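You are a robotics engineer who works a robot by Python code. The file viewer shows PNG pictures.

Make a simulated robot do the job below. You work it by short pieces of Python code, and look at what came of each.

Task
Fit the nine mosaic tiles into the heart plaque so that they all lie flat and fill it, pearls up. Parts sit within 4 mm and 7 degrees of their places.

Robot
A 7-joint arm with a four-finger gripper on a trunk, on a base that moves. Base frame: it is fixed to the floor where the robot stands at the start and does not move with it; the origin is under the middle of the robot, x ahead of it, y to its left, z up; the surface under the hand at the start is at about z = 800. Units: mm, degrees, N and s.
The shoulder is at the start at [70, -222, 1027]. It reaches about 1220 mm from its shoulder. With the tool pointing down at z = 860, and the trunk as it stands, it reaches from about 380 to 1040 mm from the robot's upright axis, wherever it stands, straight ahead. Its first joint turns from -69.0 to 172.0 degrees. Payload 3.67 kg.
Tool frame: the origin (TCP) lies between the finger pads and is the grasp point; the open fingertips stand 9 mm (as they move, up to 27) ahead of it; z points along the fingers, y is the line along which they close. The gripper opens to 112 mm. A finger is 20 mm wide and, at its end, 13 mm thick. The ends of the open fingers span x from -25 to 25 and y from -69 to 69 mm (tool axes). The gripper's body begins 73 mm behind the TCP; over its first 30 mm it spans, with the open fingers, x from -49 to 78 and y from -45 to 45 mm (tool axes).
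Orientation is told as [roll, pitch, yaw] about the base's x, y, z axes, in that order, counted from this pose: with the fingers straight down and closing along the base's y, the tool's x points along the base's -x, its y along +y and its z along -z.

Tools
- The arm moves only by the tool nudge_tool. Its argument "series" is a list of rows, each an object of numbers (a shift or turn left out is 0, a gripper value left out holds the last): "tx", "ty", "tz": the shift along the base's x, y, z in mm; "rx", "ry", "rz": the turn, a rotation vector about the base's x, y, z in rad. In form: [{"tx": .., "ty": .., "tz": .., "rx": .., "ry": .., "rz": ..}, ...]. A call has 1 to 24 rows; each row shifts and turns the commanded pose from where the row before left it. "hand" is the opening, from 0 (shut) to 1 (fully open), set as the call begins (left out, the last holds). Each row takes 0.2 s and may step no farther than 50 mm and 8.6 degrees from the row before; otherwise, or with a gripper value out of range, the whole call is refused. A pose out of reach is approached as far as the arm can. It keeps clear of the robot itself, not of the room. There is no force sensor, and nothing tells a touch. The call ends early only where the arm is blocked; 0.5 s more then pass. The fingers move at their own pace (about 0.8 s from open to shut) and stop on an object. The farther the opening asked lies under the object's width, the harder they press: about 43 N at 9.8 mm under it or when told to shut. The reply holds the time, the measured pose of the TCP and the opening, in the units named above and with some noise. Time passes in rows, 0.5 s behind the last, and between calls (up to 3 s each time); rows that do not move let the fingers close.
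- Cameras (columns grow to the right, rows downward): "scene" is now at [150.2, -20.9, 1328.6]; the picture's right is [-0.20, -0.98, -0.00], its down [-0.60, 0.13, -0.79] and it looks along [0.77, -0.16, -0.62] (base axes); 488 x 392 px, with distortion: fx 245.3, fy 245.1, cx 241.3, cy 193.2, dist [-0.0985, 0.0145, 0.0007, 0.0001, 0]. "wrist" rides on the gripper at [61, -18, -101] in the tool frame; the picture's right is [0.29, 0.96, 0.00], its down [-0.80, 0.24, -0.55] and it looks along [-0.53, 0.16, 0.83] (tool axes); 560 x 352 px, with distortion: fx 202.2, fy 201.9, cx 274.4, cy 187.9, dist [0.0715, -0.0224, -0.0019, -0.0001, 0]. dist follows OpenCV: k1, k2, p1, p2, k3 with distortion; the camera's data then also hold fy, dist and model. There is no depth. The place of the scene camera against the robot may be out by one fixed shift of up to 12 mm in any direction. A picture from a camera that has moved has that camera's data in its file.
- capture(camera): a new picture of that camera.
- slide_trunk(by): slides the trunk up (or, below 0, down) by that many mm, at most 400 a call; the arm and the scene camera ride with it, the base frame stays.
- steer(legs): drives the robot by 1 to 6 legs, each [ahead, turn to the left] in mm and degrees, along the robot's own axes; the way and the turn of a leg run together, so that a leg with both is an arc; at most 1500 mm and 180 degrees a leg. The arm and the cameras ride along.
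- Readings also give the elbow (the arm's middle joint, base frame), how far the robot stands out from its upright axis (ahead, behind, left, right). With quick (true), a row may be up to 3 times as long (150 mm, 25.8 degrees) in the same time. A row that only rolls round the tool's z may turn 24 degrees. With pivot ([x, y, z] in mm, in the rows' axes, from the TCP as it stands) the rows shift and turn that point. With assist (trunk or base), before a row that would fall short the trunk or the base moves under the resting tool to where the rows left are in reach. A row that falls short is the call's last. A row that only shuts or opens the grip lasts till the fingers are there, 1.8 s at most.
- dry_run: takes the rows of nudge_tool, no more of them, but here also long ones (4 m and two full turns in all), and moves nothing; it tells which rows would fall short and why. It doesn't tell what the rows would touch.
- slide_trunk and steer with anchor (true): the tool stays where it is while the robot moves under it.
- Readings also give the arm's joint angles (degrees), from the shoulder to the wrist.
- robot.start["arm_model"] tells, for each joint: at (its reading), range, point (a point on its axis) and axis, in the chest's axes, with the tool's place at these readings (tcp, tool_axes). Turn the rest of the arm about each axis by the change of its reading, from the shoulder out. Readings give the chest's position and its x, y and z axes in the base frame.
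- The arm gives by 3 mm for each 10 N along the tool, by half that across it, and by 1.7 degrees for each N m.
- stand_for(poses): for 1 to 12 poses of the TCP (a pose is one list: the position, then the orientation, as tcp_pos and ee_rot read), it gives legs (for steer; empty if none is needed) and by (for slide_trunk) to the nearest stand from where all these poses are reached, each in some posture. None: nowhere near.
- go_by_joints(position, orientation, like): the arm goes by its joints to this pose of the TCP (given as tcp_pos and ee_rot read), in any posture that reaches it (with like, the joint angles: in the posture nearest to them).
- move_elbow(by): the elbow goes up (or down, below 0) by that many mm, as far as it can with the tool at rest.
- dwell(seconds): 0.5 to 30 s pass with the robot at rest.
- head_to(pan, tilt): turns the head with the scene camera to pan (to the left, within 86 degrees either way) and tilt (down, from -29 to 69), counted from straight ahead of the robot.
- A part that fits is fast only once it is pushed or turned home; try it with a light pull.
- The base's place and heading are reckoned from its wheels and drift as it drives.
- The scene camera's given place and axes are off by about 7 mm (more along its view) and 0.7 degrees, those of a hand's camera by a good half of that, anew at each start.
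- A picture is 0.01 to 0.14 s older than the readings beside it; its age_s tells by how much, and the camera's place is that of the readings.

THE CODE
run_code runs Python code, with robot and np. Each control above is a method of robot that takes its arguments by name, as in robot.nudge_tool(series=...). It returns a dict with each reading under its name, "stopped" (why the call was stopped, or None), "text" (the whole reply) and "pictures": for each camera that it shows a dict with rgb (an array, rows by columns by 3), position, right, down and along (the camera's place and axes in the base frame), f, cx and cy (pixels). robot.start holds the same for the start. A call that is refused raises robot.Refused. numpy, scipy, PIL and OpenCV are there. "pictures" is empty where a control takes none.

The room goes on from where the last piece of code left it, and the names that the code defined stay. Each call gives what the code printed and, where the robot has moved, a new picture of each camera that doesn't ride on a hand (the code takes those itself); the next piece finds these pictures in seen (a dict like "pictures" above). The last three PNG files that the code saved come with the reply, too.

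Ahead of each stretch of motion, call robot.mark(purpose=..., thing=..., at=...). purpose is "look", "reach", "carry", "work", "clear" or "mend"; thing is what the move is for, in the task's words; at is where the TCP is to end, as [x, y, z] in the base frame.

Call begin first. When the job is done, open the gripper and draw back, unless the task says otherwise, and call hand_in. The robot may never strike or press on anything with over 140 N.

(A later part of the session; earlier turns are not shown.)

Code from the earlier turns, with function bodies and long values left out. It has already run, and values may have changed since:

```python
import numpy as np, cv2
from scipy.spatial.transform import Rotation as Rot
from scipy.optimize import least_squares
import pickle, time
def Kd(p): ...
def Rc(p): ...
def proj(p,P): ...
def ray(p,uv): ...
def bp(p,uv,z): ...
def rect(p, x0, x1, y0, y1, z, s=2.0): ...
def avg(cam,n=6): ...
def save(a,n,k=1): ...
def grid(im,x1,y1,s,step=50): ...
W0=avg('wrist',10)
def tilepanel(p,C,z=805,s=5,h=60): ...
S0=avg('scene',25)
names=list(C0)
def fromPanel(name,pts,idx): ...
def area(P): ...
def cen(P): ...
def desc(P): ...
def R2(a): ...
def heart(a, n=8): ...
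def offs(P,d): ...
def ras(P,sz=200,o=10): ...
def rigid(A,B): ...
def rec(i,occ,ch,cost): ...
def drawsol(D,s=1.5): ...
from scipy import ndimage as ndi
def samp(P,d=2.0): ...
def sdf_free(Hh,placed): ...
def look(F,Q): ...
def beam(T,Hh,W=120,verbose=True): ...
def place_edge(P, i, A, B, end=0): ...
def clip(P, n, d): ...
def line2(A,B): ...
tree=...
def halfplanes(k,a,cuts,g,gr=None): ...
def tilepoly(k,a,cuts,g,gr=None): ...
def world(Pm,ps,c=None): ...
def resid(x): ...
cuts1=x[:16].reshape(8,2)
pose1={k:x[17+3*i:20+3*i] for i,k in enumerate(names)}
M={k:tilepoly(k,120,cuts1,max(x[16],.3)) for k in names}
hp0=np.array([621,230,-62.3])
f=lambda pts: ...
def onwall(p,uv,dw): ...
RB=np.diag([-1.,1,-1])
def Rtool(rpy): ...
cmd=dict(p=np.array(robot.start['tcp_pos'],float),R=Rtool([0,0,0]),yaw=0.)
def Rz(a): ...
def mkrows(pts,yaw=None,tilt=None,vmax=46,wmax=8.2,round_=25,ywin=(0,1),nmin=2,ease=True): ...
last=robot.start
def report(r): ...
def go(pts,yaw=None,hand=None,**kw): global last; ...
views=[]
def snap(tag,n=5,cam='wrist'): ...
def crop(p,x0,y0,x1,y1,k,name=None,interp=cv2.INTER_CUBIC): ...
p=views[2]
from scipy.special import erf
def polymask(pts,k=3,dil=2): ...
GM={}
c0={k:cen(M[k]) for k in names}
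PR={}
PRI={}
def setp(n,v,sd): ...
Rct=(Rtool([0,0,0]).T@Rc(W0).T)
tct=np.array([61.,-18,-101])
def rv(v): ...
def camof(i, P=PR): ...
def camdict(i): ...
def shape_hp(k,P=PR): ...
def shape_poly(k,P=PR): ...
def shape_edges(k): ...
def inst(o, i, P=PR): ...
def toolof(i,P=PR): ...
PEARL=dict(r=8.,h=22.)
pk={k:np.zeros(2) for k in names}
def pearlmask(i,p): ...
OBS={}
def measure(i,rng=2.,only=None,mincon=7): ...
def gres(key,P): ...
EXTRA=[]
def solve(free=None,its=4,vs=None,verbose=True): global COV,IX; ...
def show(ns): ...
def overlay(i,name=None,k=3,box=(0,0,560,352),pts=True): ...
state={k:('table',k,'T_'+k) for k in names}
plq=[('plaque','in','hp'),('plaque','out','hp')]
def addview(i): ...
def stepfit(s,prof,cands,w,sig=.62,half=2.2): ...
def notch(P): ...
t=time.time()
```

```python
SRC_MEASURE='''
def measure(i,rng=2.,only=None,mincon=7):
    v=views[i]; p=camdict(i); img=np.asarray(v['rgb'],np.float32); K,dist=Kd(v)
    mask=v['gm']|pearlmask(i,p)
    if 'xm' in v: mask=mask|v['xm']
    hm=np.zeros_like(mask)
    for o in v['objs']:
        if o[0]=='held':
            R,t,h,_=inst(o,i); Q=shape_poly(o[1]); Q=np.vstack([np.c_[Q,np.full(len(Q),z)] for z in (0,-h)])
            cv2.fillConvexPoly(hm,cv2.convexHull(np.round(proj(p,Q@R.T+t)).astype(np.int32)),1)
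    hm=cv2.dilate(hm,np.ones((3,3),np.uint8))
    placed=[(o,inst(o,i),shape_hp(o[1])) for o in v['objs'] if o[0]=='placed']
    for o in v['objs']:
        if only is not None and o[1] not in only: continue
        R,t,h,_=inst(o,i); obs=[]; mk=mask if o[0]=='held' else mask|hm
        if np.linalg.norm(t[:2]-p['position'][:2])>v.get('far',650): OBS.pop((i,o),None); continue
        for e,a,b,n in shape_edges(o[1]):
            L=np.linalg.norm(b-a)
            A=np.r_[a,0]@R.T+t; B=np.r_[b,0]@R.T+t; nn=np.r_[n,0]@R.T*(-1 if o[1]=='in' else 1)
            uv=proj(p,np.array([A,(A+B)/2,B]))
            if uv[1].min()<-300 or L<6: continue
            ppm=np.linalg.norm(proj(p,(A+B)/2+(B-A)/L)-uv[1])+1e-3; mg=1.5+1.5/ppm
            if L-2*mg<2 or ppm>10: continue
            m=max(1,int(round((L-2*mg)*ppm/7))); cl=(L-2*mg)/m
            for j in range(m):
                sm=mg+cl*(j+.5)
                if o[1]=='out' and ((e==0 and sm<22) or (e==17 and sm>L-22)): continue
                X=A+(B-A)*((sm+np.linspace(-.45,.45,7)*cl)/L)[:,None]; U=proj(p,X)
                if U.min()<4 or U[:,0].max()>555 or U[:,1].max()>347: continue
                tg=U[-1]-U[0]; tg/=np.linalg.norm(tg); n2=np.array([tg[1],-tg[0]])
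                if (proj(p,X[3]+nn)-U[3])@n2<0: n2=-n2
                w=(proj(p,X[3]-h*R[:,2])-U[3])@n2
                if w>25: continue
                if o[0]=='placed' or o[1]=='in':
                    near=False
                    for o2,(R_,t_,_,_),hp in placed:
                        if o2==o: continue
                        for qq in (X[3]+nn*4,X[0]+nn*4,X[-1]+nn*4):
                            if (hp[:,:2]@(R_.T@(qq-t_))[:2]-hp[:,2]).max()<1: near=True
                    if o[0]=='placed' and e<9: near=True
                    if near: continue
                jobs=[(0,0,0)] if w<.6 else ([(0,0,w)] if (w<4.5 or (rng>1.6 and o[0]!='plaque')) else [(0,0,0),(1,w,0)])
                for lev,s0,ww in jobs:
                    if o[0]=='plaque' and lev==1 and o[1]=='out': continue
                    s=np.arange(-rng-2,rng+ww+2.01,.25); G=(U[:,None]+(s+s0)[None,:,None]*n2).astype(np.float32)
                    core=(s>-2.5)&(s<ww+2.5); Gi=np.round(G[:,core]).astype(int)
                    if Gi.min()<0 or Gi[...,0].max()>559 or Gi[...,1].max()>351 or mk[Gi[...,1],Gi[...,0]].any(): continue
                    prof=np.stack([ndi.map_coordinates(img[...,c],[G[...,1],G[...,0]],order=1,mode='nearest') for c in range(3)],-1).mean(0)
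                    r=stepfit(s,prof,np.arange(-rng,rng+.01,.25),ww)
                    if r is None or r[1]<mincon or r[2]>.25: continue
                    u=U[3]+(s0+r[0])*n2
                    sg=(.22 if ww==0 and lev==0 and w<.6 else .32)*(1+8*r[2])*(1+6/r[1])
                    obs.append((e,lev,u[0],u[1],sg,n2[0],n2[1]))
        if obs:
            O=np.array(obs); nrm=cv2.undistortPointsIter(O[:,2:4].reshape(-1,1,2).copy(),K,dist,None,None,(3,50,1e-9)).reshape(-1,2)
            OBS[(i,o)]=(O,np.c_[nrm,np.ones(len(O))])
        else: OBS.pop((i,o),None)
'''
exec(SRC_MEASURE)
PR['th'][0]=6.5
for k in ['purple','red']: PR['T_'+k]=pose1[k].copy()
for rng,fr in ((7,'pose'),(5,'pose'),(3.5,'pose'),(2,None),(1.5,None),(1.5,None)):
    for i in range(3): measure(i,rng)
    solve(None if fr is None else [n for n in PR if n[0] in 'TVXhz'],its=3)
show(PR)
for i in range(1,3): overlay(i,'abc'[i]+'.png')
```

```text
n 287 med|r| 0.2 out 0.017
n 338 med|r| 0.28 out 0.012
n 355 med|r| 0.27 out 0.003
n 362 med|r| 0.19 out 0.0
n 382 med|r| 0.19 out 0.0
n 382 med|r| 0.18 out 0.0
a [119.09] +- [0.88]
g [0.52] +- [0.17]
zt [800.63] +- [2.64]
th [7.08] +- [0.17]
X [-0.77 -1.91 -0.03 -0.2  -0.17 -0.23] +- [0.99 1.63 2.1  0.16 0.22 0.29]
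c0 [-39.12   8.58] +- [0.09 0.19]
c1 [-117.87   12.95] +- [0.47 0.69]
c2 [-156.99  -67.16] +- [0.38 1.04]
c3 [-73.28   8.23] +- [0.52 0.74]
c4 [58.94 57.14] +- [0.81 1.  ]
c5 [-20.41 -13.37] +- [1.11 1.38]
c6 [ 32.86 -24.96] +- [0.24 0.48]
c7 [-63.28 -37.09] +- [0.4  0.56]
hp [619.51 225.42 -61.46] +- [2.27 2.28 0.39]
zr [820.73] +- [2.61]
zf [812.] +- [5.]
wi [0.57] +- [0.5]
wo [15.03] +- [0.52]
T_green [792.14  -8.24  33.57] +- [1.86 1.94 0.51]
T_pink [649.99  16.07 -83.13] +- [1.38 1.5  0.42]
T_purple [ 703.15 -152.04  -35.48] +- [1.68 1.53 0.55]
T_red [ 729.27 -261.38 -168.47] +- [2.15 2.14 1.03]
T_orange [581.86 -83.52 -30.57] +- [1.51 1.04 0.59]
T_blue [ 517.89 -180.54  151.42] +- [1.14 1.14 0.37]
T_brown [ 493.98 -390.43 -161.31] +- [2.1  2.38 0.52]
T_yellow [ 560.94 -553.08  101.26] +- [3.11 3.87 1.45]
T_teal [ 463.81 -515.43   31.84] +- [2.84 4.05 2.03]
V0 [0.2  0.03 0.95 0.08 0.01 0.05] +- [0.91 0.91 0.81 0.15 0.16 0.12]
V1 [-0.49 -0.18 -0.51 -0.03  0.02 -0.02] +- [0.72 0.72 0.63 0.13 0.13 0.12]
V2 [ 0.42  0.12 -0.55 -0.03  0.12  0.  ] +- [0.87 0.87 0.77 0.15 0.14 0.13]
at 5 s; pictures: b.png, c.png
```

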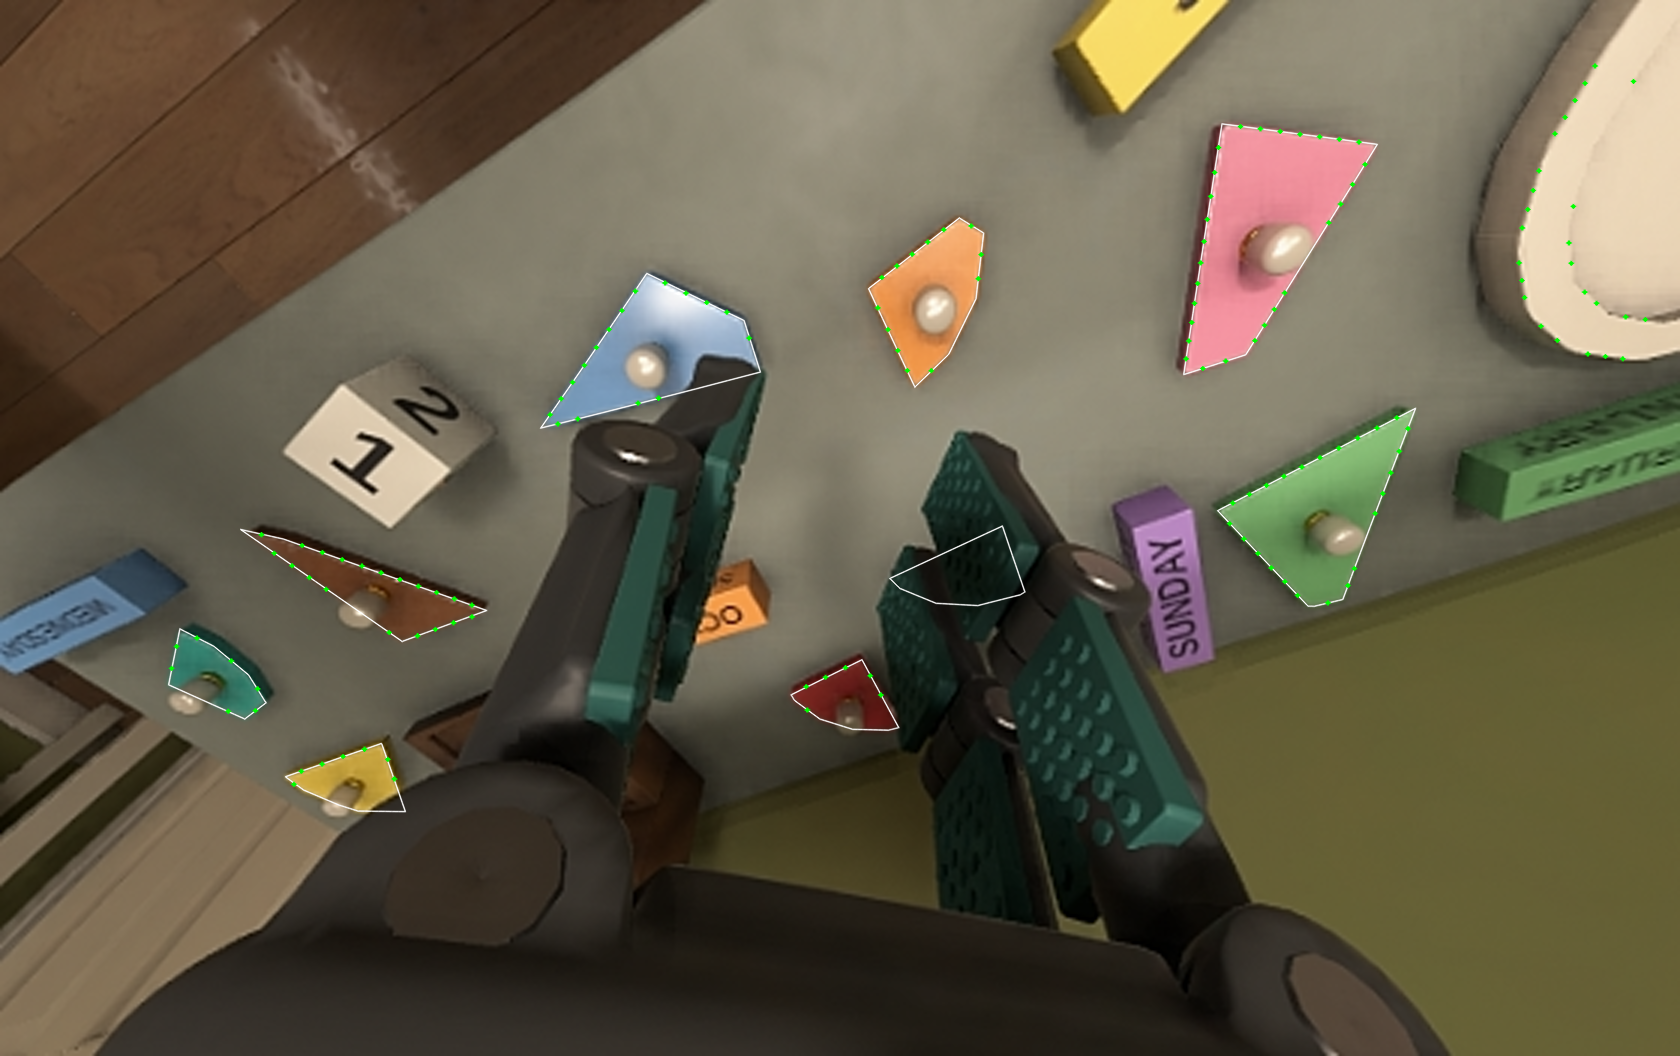

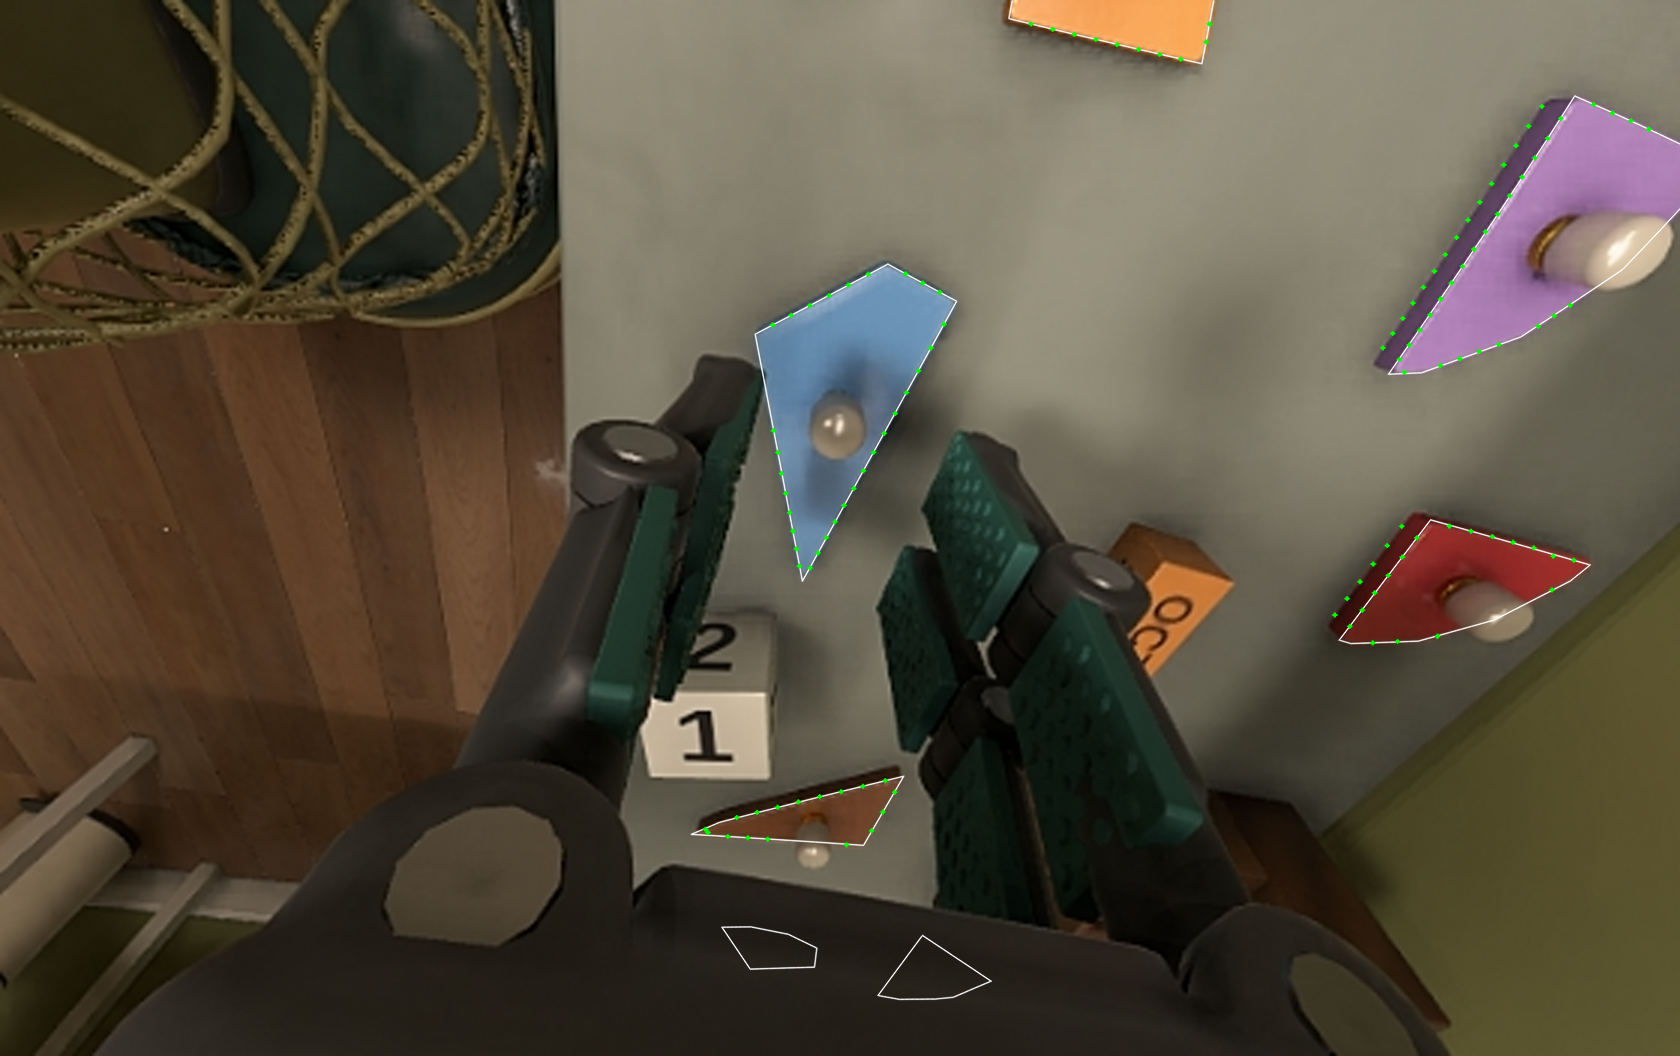

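```python
def nray(v,uv):
    K,dist=Kd(v); n=cv2.undistortPointsIter(np.array(uv,float).reshape(-1,1,2),K,dist,None,None,(3,50,1e-9)).reshape(-1,2); return np.c_[n,np.ones(len(n))]
f3=lambda pts:np.array(pts,float)/3-1/3
uv41=[(319,142.8),(306.5,169.2),(301.3,181.3),(291.4,202.4),(254.8,123)]
uv112=f3([(1147,512),(1090,591),(1061,628),(1024,681),(546,334),(545,446),(538,489),(537,570)])
xs41=[(25,1),(5,1),(-5,1),(-25,1),(25,-1)]; xs112=[(25,1),(5,1),(-5,1),(-25,1),(25,-1),(5,-1),(-5,-1),(-25,-1)]
def fres(x):
    R=Rct@rv(PR['X'][3:]); t=x[:3]; out=[]
    for uv,xs,op,z in ((uv41,xs41,40.8,x[3]),(uv112,xs112,111.8,9)):
        Q=np.array([[np.sign(a)*(x[5] if abs(a)>10 else x[6]),s*(op/2+x[4]),z] for a,s in xs]); q=(Q-t)@R; n=nray(W0,uv)
        out.append(202*(q[:,:2]/q[:,2:]-n[:,:2]).ravel())
    return np.r_[np.concatenate(out),x[4]/.5]
r=least_squares(fres,[61,-18,-101,25,0,25,5]); print(r.x.round(2),r.fun.round(1)); print('cam from BA',tct+Rct@PR['X'][:3])
for i in range(3): Rt,tt=toolof(i); print(tt.round(1),views[i]['cmdp'],views[i]['tcp'])
def pearl_over(i,k,box,kk=10,prof=[(6.8,0),(6.8,2),(7.5,8),(7.5,16),(5.5,20),(0.1,22)],off=(0,0)):
    im=overlay(i,None,kk,box,False); p=camdict(i); o=[o for o in p['objs'] if o[1]==k][0]; R,t,h,_=inst(o,i); a=np.linspace(0,2*np.pi,40); c=cen(shape_poly(k))+off
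    for r,z in prof:
        uv=proj(p,np.c_[c[0]+r*np.cos(a),c[1]+r*np.sin(a),np.full(40,z)]@R.T+t)
        cv2.polylines(im,[np.round(((uv-box[:2]+.5)*kk-.5)*16).astype(np.int32)],True,(0,255,0),1,cv2.LINE_AA,4)
    return im
save(np.vstack([np.hstack([pearl_over(2,'purple',(500,55,560,115)),pearl_over(2,'blue',(250,110,310,170)),pearl_over(2,'red',(465,170,525,230))]),
 np.hstack([pearl_over(1,'pink',(395,55,455,115)),pearl_over(1,'green',(415,145,475,205)),pearl_over(1,'orange',(280,70,340,130))])]),'a.png')
```

```text
[ 6.201e+01 -1.940e+01 -9.590e+01  2.563e+01  1.000e-02  2.459e+01
  4.990e+00] [-0.3 -0.1  0.3  0.1  0.1 -0.1  0.7 -0.2  0.3  0.5 -1.1 -0.4 -0.3 -0.6
  1.3 -1.3 -0.2  1.4 -0.   0.3 -0.9 -0.8  0.7  0.6 -0.3  0.6  0. ]
cam from BA [ 62.32027501 -19.19671638 -99.96840146]
[ 633.1  -37.7 1070.1] [ 635.1  -38.3 1068.4] [ 635.1  -38.3 1068.4]
[ 563.1 -124.   975.4] [ 565. -126.  975.] [ 563.6 -125.3  974.9]
[ 515.5 -183.2  889.5] [ 519. -184.  890.] [ 517.1 -183.   890.2]
at 5 s; pictures: a.png
```

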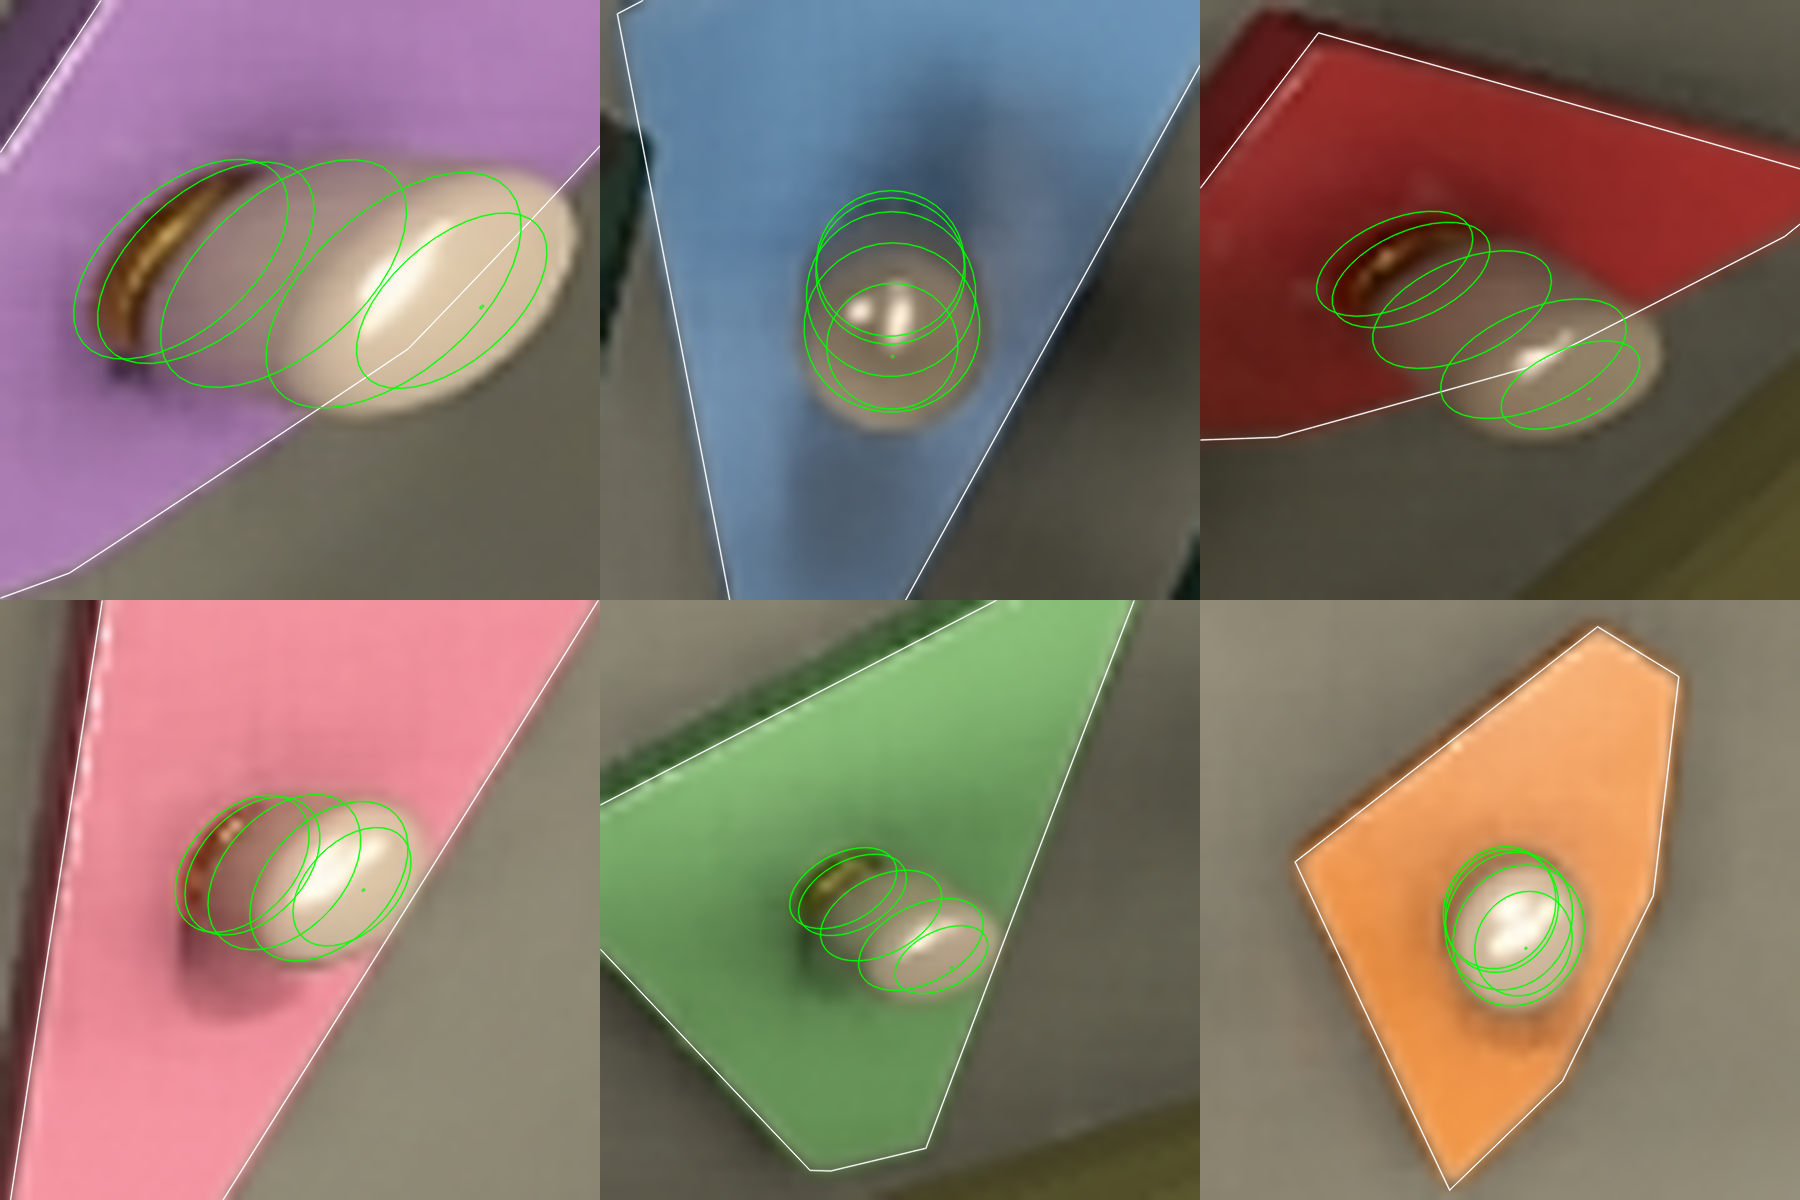

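```python
PEARL['h']=24
def pearl_xy(k,pn=None):
    x=PR[pn or state[k][2]]; return x[:2]+R2(x[2])@cen(shape_poly(k))
def tool_err(i):
    Rt,tt=toolof(i); v=views[i]; return tt-v['cmdp'],np.degrees(Rot.from_matrix(Rt@v['cmdR'].T).as_rotvec())
def fitview(i,full=False,rngs=(4,2.5,1.5),extra=()):
    for rng in rngs:
        measure(i,rng); solve([f'V{i}']+list(extra),its=3,vs=[i] if not extra else None,verbose=False)
    if full: solve(its=2); measure(i,1.5); solve(its=2)
    e=tool_err(i); print('view',i,'V',PR[f'V{i}'].round(2),'tool-cmd',e[0].round(2),e[1].round(2))
e=tool_err(2); print(e)
tg=np.r_[pearl_xy('blue'),836.]-e[0]; print(tg)
go([tg+[0,0,25],tg],vmax=22)
p=snap('at blue'); addview(3); fitview(3,True)
Rt,tt=toolof(3); print('pearl in tool',Rt.T@(np.r_[pearl_xy('blue'),PR['zt']+PR['th']]-tt))
overlay(3,'a.png');
```

```text
(array([-3.5058178 ,  0.82000986, -0.49235754]), array([ 0.14427209,  0.26857961, -0.27530249]))
[ 521.53564038 -183.05772831  836.49235754]
4 rows t 5.7 stop None tcp [521.7, -182.8, 836.2] cmd [ 521.5 -183.1  836.5] rot [-0.2, 0.1, -110.1] -110.0 open 40.8 elbow [301.4, -119.0, 1481.5] j [157.1, -11.4, -0.4, 134.7, 26.8, -24.6, 89.5] chest [1.0, -1.4, 1026.8]
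at blue 3 cam in tool [  61.7  -20.7 -101.9] age 0.037 sd [0. 0. 0.]
n 434 med|r| 0.19 out 0.0
n 434 med|r| 0.19 out 0.0
view 3 V [-0.56 -0.29 -0.44  0.02  0.03  0.03] tool-cmd [-2.78  1.62  0.18] [ 0.18  0.19 -0.09]
pearl in tool [-0.8900818   0.03967556 28.58355142]
at 6 s; pictures: scene, a.png
```

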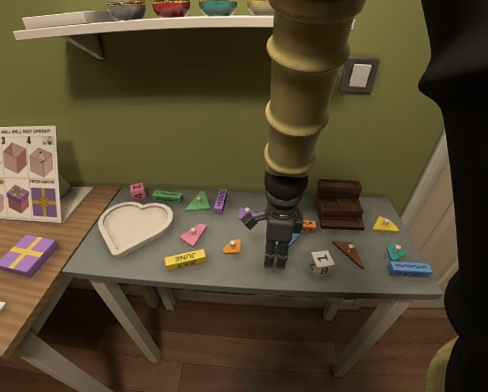

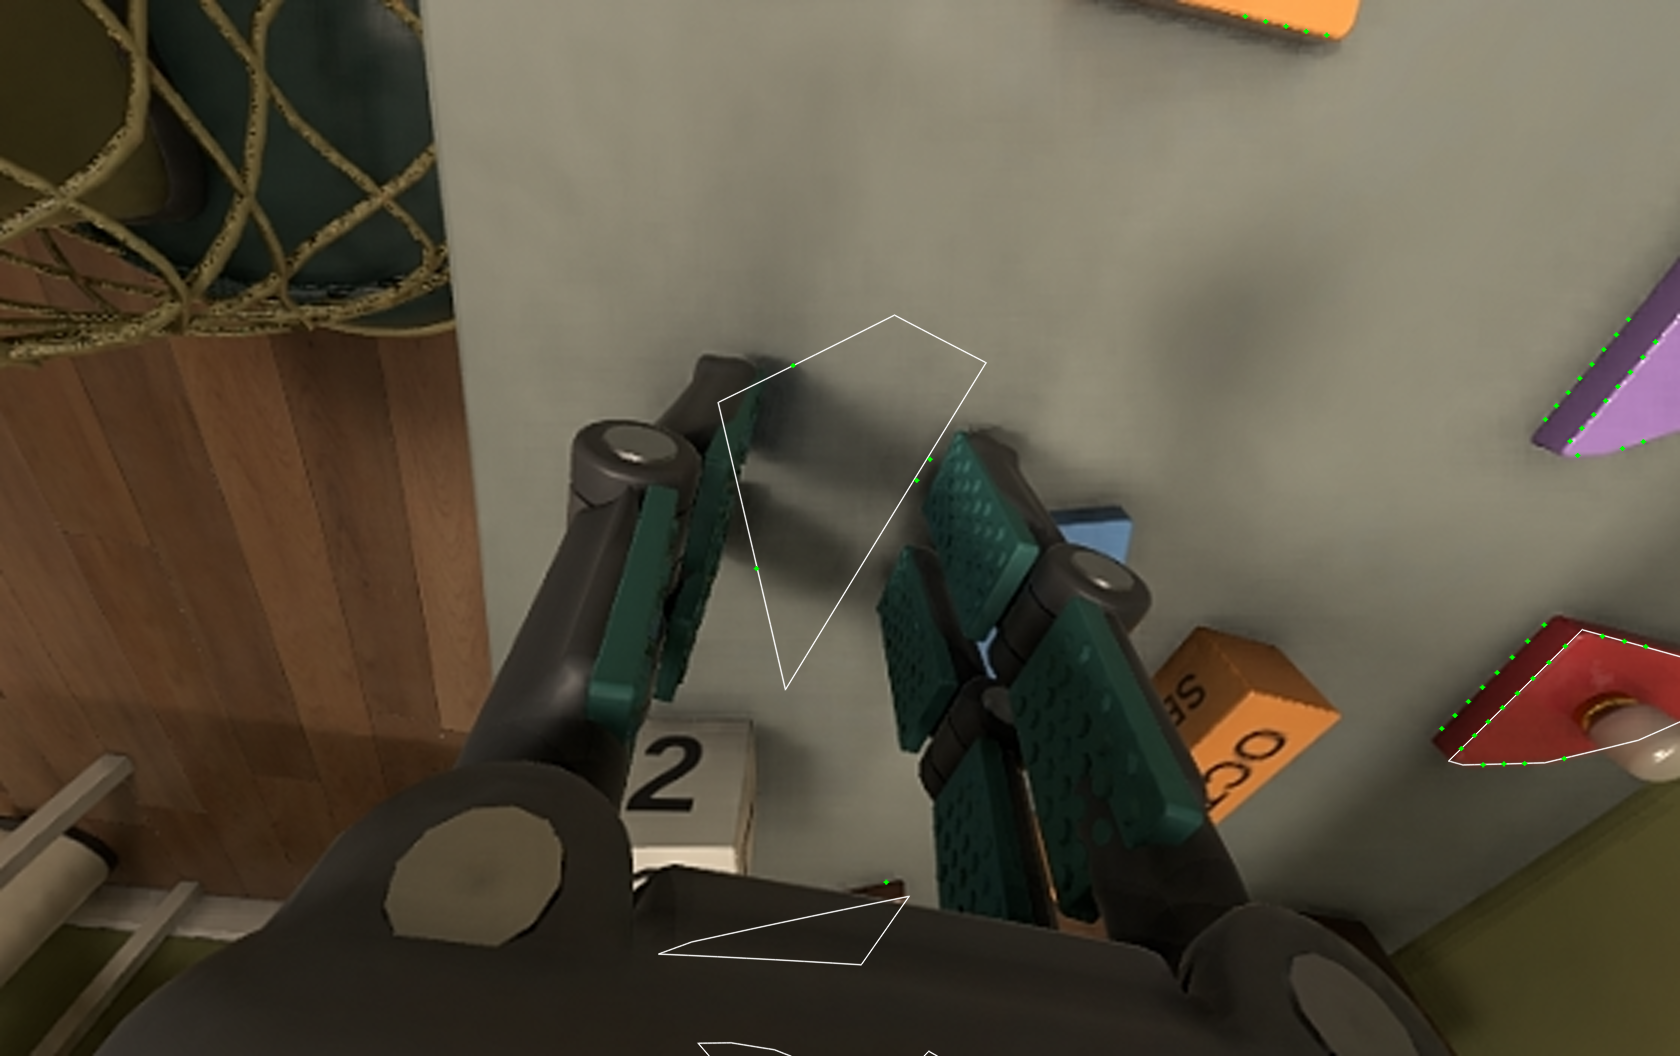

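```python
print(last['text'])
S1=avg('scene',10)
save(np.vstack([S0['rgb'][170:300,170:440],S1['rgb'][170:300,170:440]]),'s.png',6)
p3=camdict(3)
save(np.hstack([grid(rect(camdict(2),440,720,-340,-60,807.7,3),720,-60,3,20),grid(rect(p3,440,720,-340,-60,807.7,3),720,-60,3,20)]),'a.png')
save(np.hstack([grid(rect(S0,440,720,-340,-60,805,3),720,-60,3,20),grid(rect(S1,440,720,-340,-60,805,3),720,-60,3,20)]),'b.png')
```

```text
time: 5.7
tcp_pos: [521.7, -182.8, 836.2]
ee_rot: [-0.2, 0.1, -110.1]
opening: 40.8
joint angles: [157.1, -11.4, -0.4, 134.7, 26.8, -24.6, 89.5]
elbow: [301.4, -119.0, 1481.5]
joints allow a turn about the tool's z of: [10.0, -350.0]
trunk travel left (down, up): [-475.0, 365.0]
robot x, y, heading: [2.2, -2.3, 0.2]
stands out: [587.0, 280.0, 300.0, 301.0]
chest position: [1.0, -1.4, 1026.8]
chest axes: [[1.0, 0.0, -0.0001], [0.0, 1.0, 0.0002], [0.0001, -0.0002, 1.0]]
head pan, tilt: [-11.7, 38.1]
at 6 s; pictures: s.png, a.png, b.png
```

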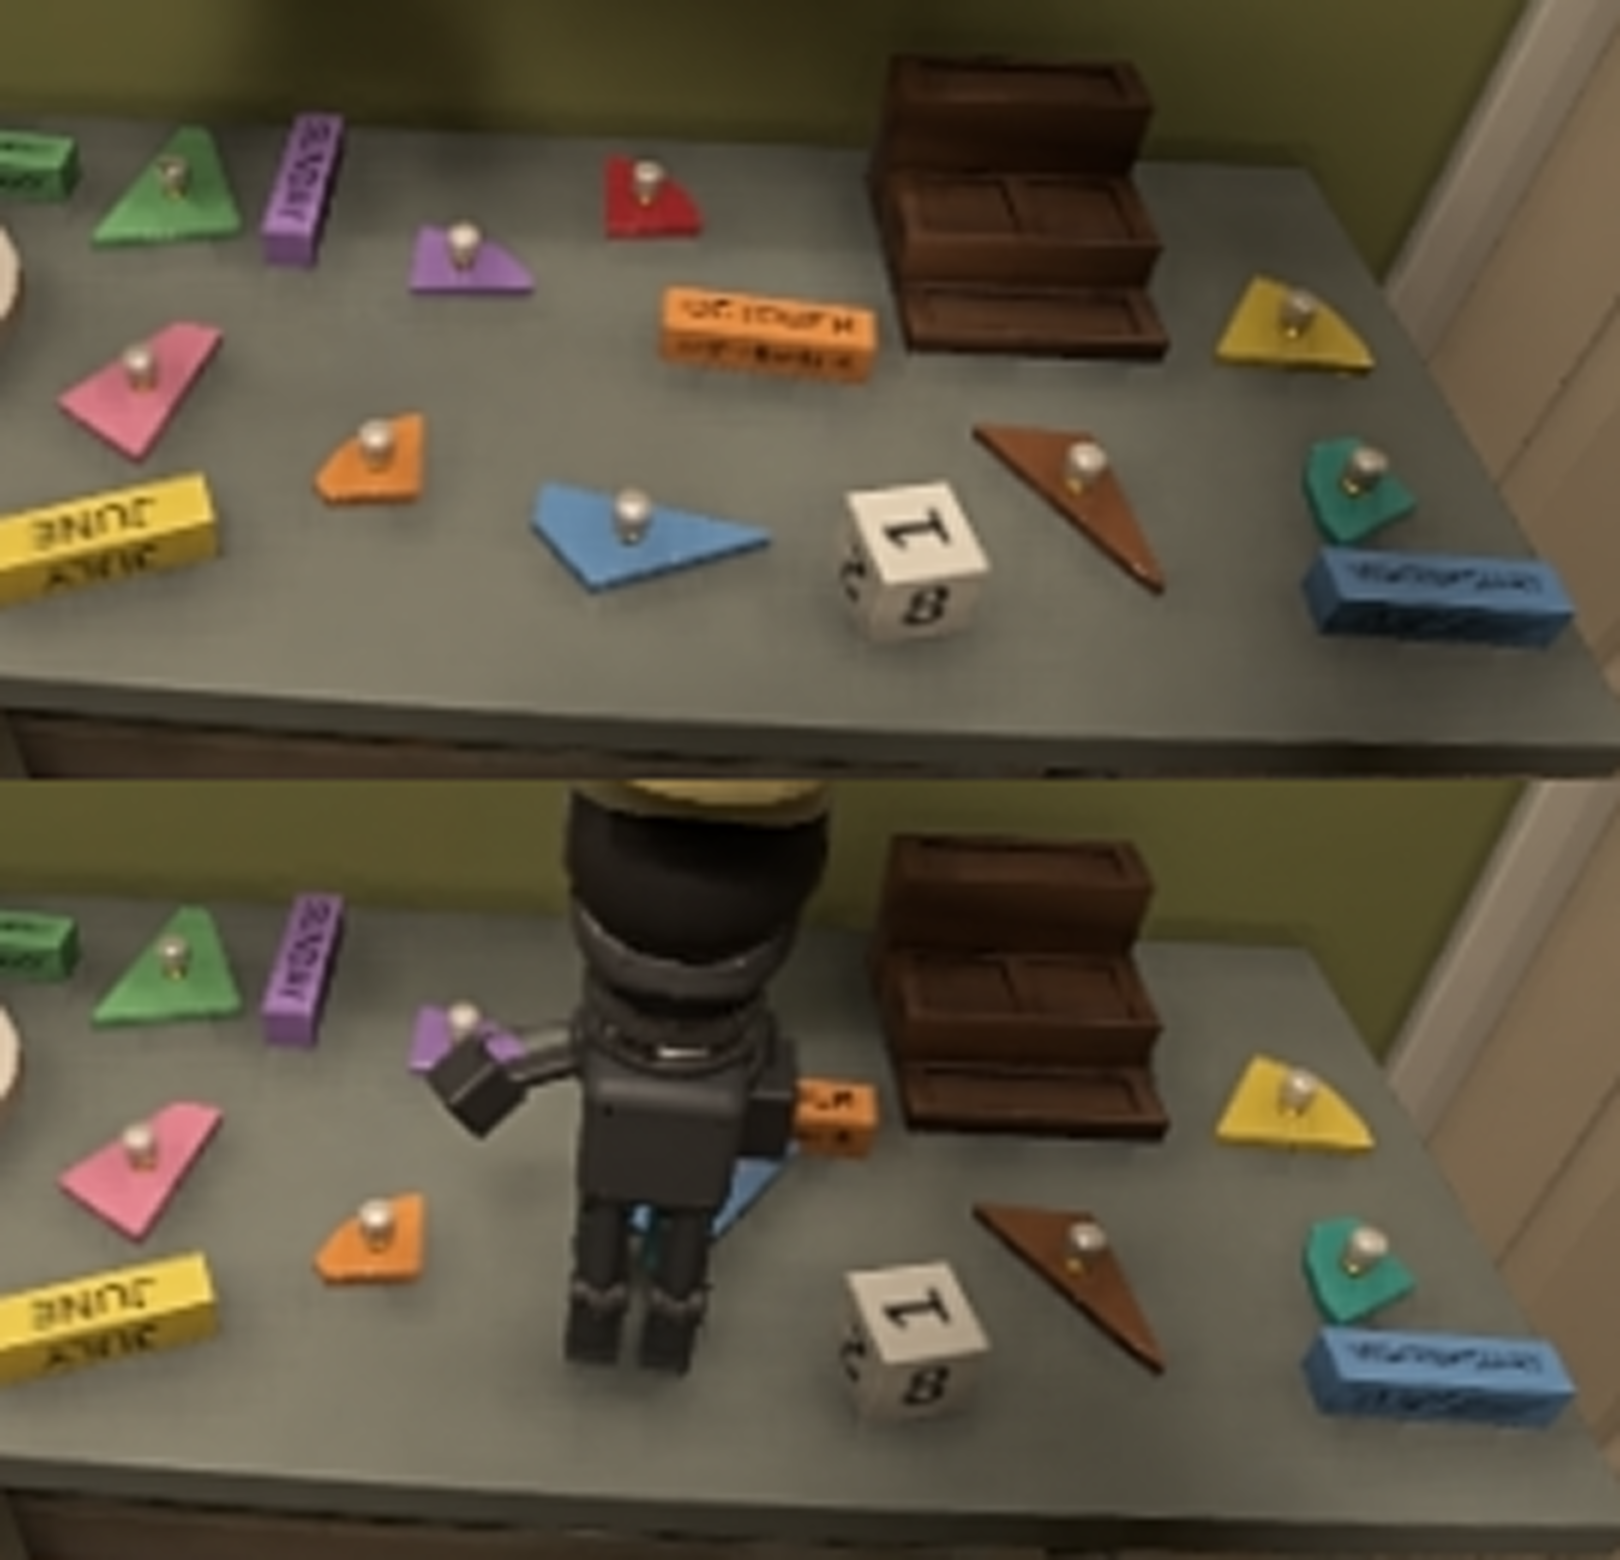

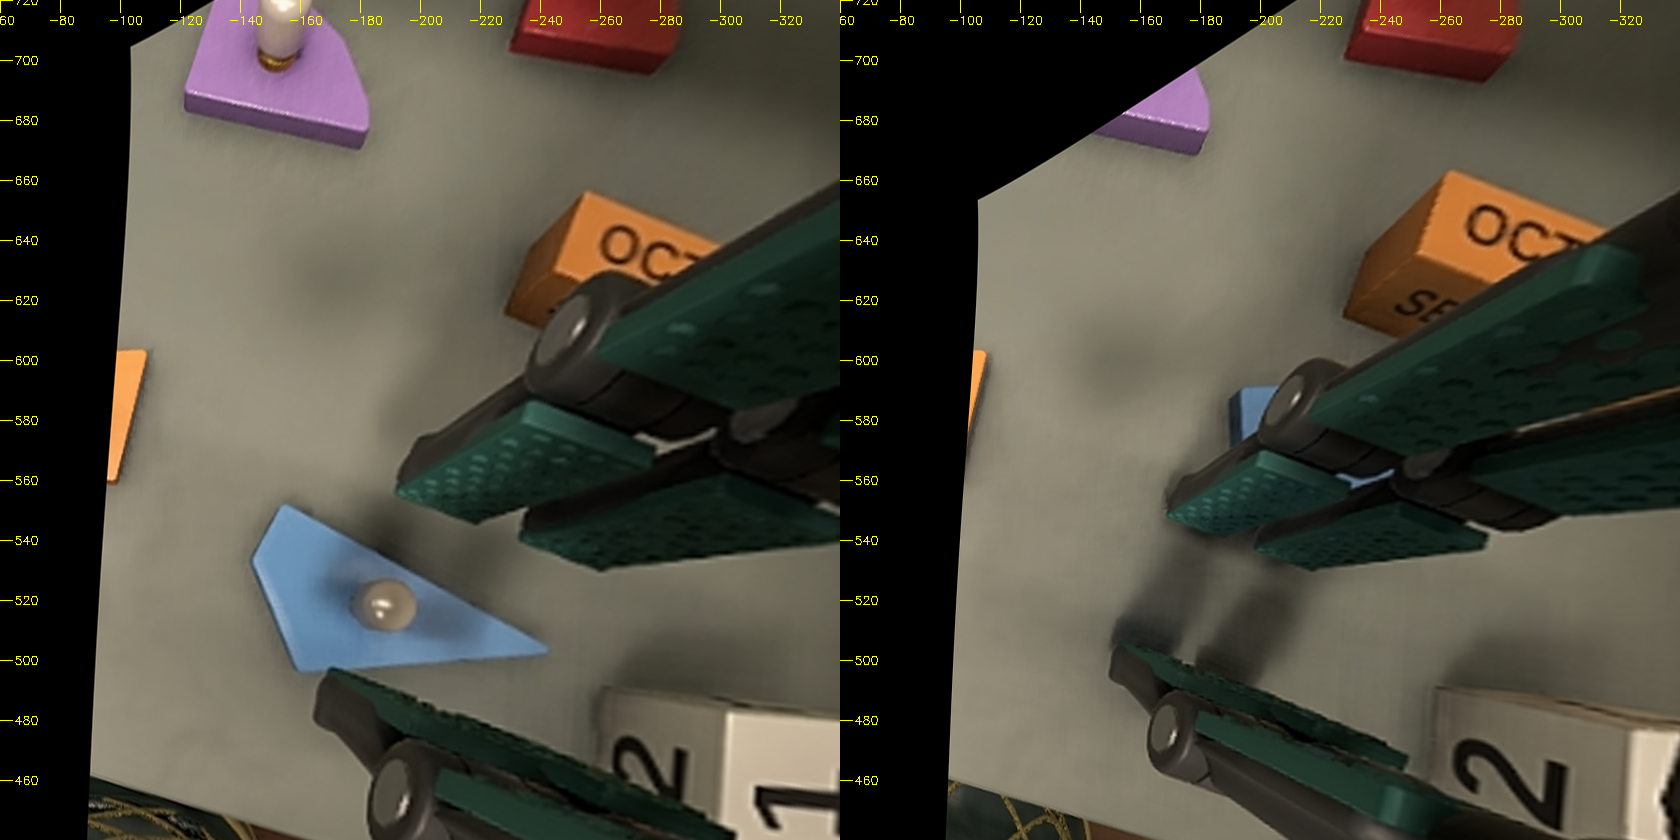

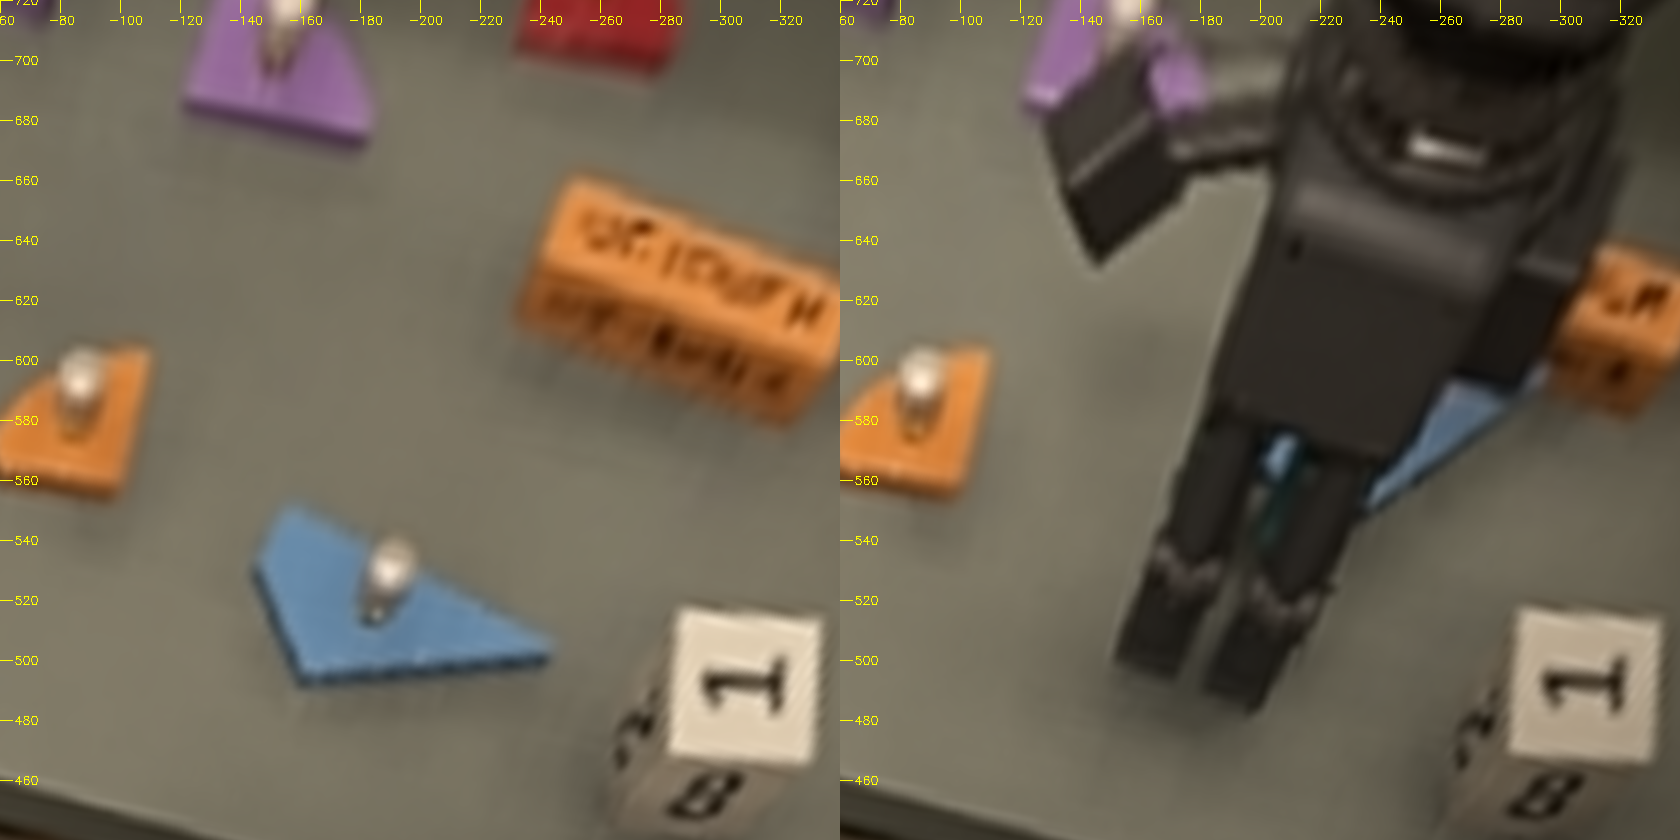

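```python
# new pose of the blue tile from its right-angled corner
Qb=shape_poly('blue'); ci=np.argmin(np.linalg.norm(Qb+c0['blue'],axis=1)); thb=181.5
setp('T_blue2',np.r_[np.array([591,-194.])-R2(thb)@Qb[ci],thb],8); state['blue']=('table','blue','T_blue2')
OBS.pop((3,('table','blue','T_blue')),None); views[3]['objs']=[o for o in views[3]['objs'] if o[1]!='blue']
tg=np.r_[pearl_xy('blue'),876.]-tool_err(3)[0]; print(tg)
robot.mark(purpose='mend',thing='blue mosaic tile',at=[float(tg[0]),float(tg[1]),836])
go([cmd['p']+[0,0,42],tg],hand=0.27,vmax=32,round_=18)
p=snap('over blue 2'); save(p['rgb'],'a.png',3)
```

```text
[ 578.28931928 -237.12868199  875.82413863]
5 rows t 7.2 stop None tcp [578.3, -237.5, 876.2] cmd [ 578.3 -237.1  875.8] rot [-0.3, 0.2, -110.1] -110.0 open 29.5 elbow [307.7, -143.5, 1484.6] j [156.6, -9.2, -7.8, 126.7, 22.0, -33.0, 87.8] chest [0.9, -1.4, 1026.6]
over blue 2 4 cam in tool [  62.   -19.4 -101.2] age 0.027 sd [0. 0. 0.]
at 7 s; pictures: scene, a.png
```

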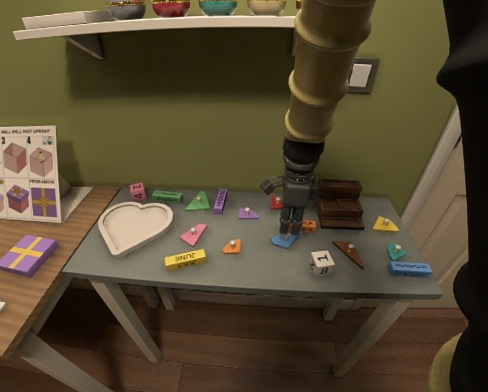

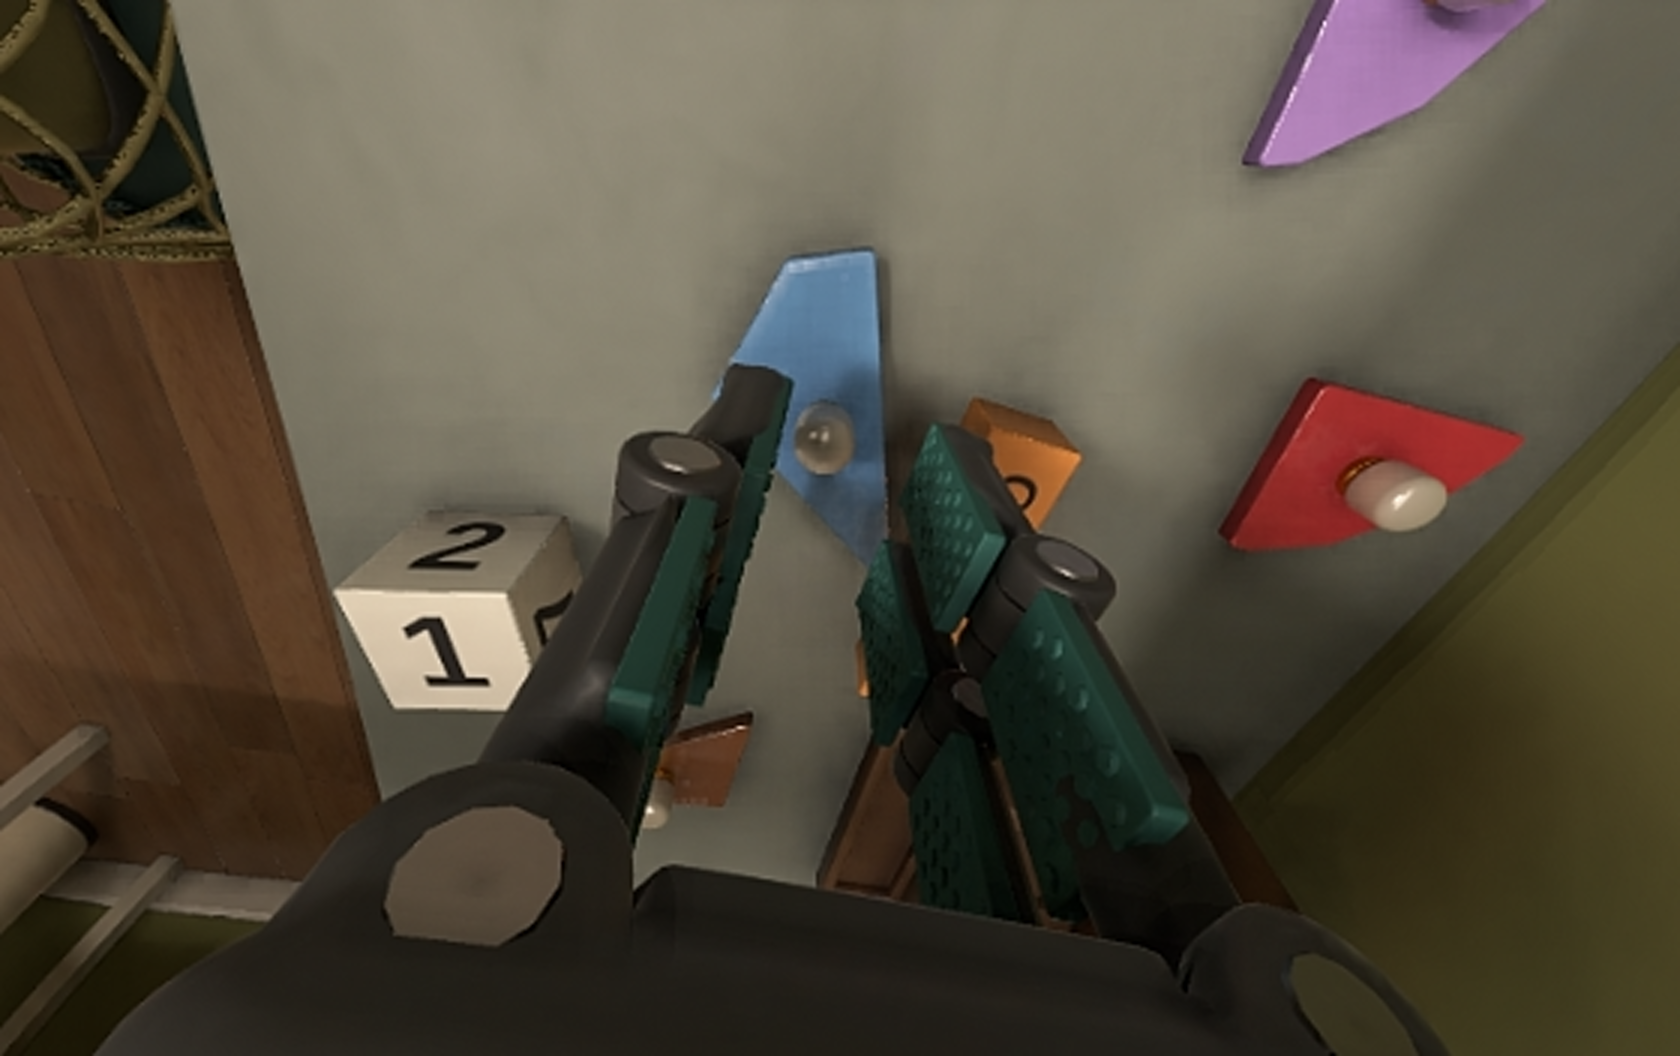

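```python
GM[30]=polymask([(728,364),(795,376),(710,705),(685,707),(660,760),(632,850),(632,905),(665,865),(920,905),(893,780),(872,745),(855,600),(882,538),(912,540),(900,500),(930,422),(992,445),(1035,530),(1118,575),(1190,790),(1245,905),(1340,930),(1450,1056),(95,1056),(270,925),(300,860),(478,765),(612,520),(618,450),(655,430),(700,425),(718,395)],dil=1)
addview(4); fitview(4,True,rngs=(7,4,2.5,1.5),extra=['T_blue2'])
show(['a','g','zt','th','X','T_blue2'])
Rt,tt=toolof(4); print('pearl in tool',Rt.T@(np.r_[pearl_xy('blue'),PR['zt']+PR['th']]-tt))
overlay(4,'a.png')
print('block corners',bp(camdict(4),f3([(975,398),(1050,415)]),800.6).round(1), bp(camdict(3),f3([(1198,628)]),800.6).round(1), bp(camdict(4),f3([(857,648)]),800.6).round(1), pearl_xy('blue'))
```

```text
n 521 med|r| 0.19 out 0.0
n 519 med|r| 0.19 out 0.0
view 4 V [ 0.15 -0.6  -0.41 -0.12  0.04 -0.04] tool-cmd [-1.03  0.24  0.32] [ 0.16  0.35 -0.12]
a [118.59] +- [0.8]
g [0.53] +- [0.16]
zt [801.37] +- [2.51]
th [7.11] +- [0.1]
X [-0.56 -1.96  0.47 -0.22 -0.17 -0.28] +- [0.89 1.55 2.06 0.14 0.2  0.27]
T_blue2 [ 575.09 -232.97  182.71] +- [1.14 1.11 0.39]
pearl in tool [ 2.0609706  -1.51334264 67.66397736]
block corners [[ 620.1 -232.9  800.6]
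 [ 642.3 -239.4  800.6]] [[ 620.4 -233.7  800.6]] [[ 583.5 -327.7  800.6]] [ 576.13457031 -234.24375619]
at 7 s; pictures: a.png
```

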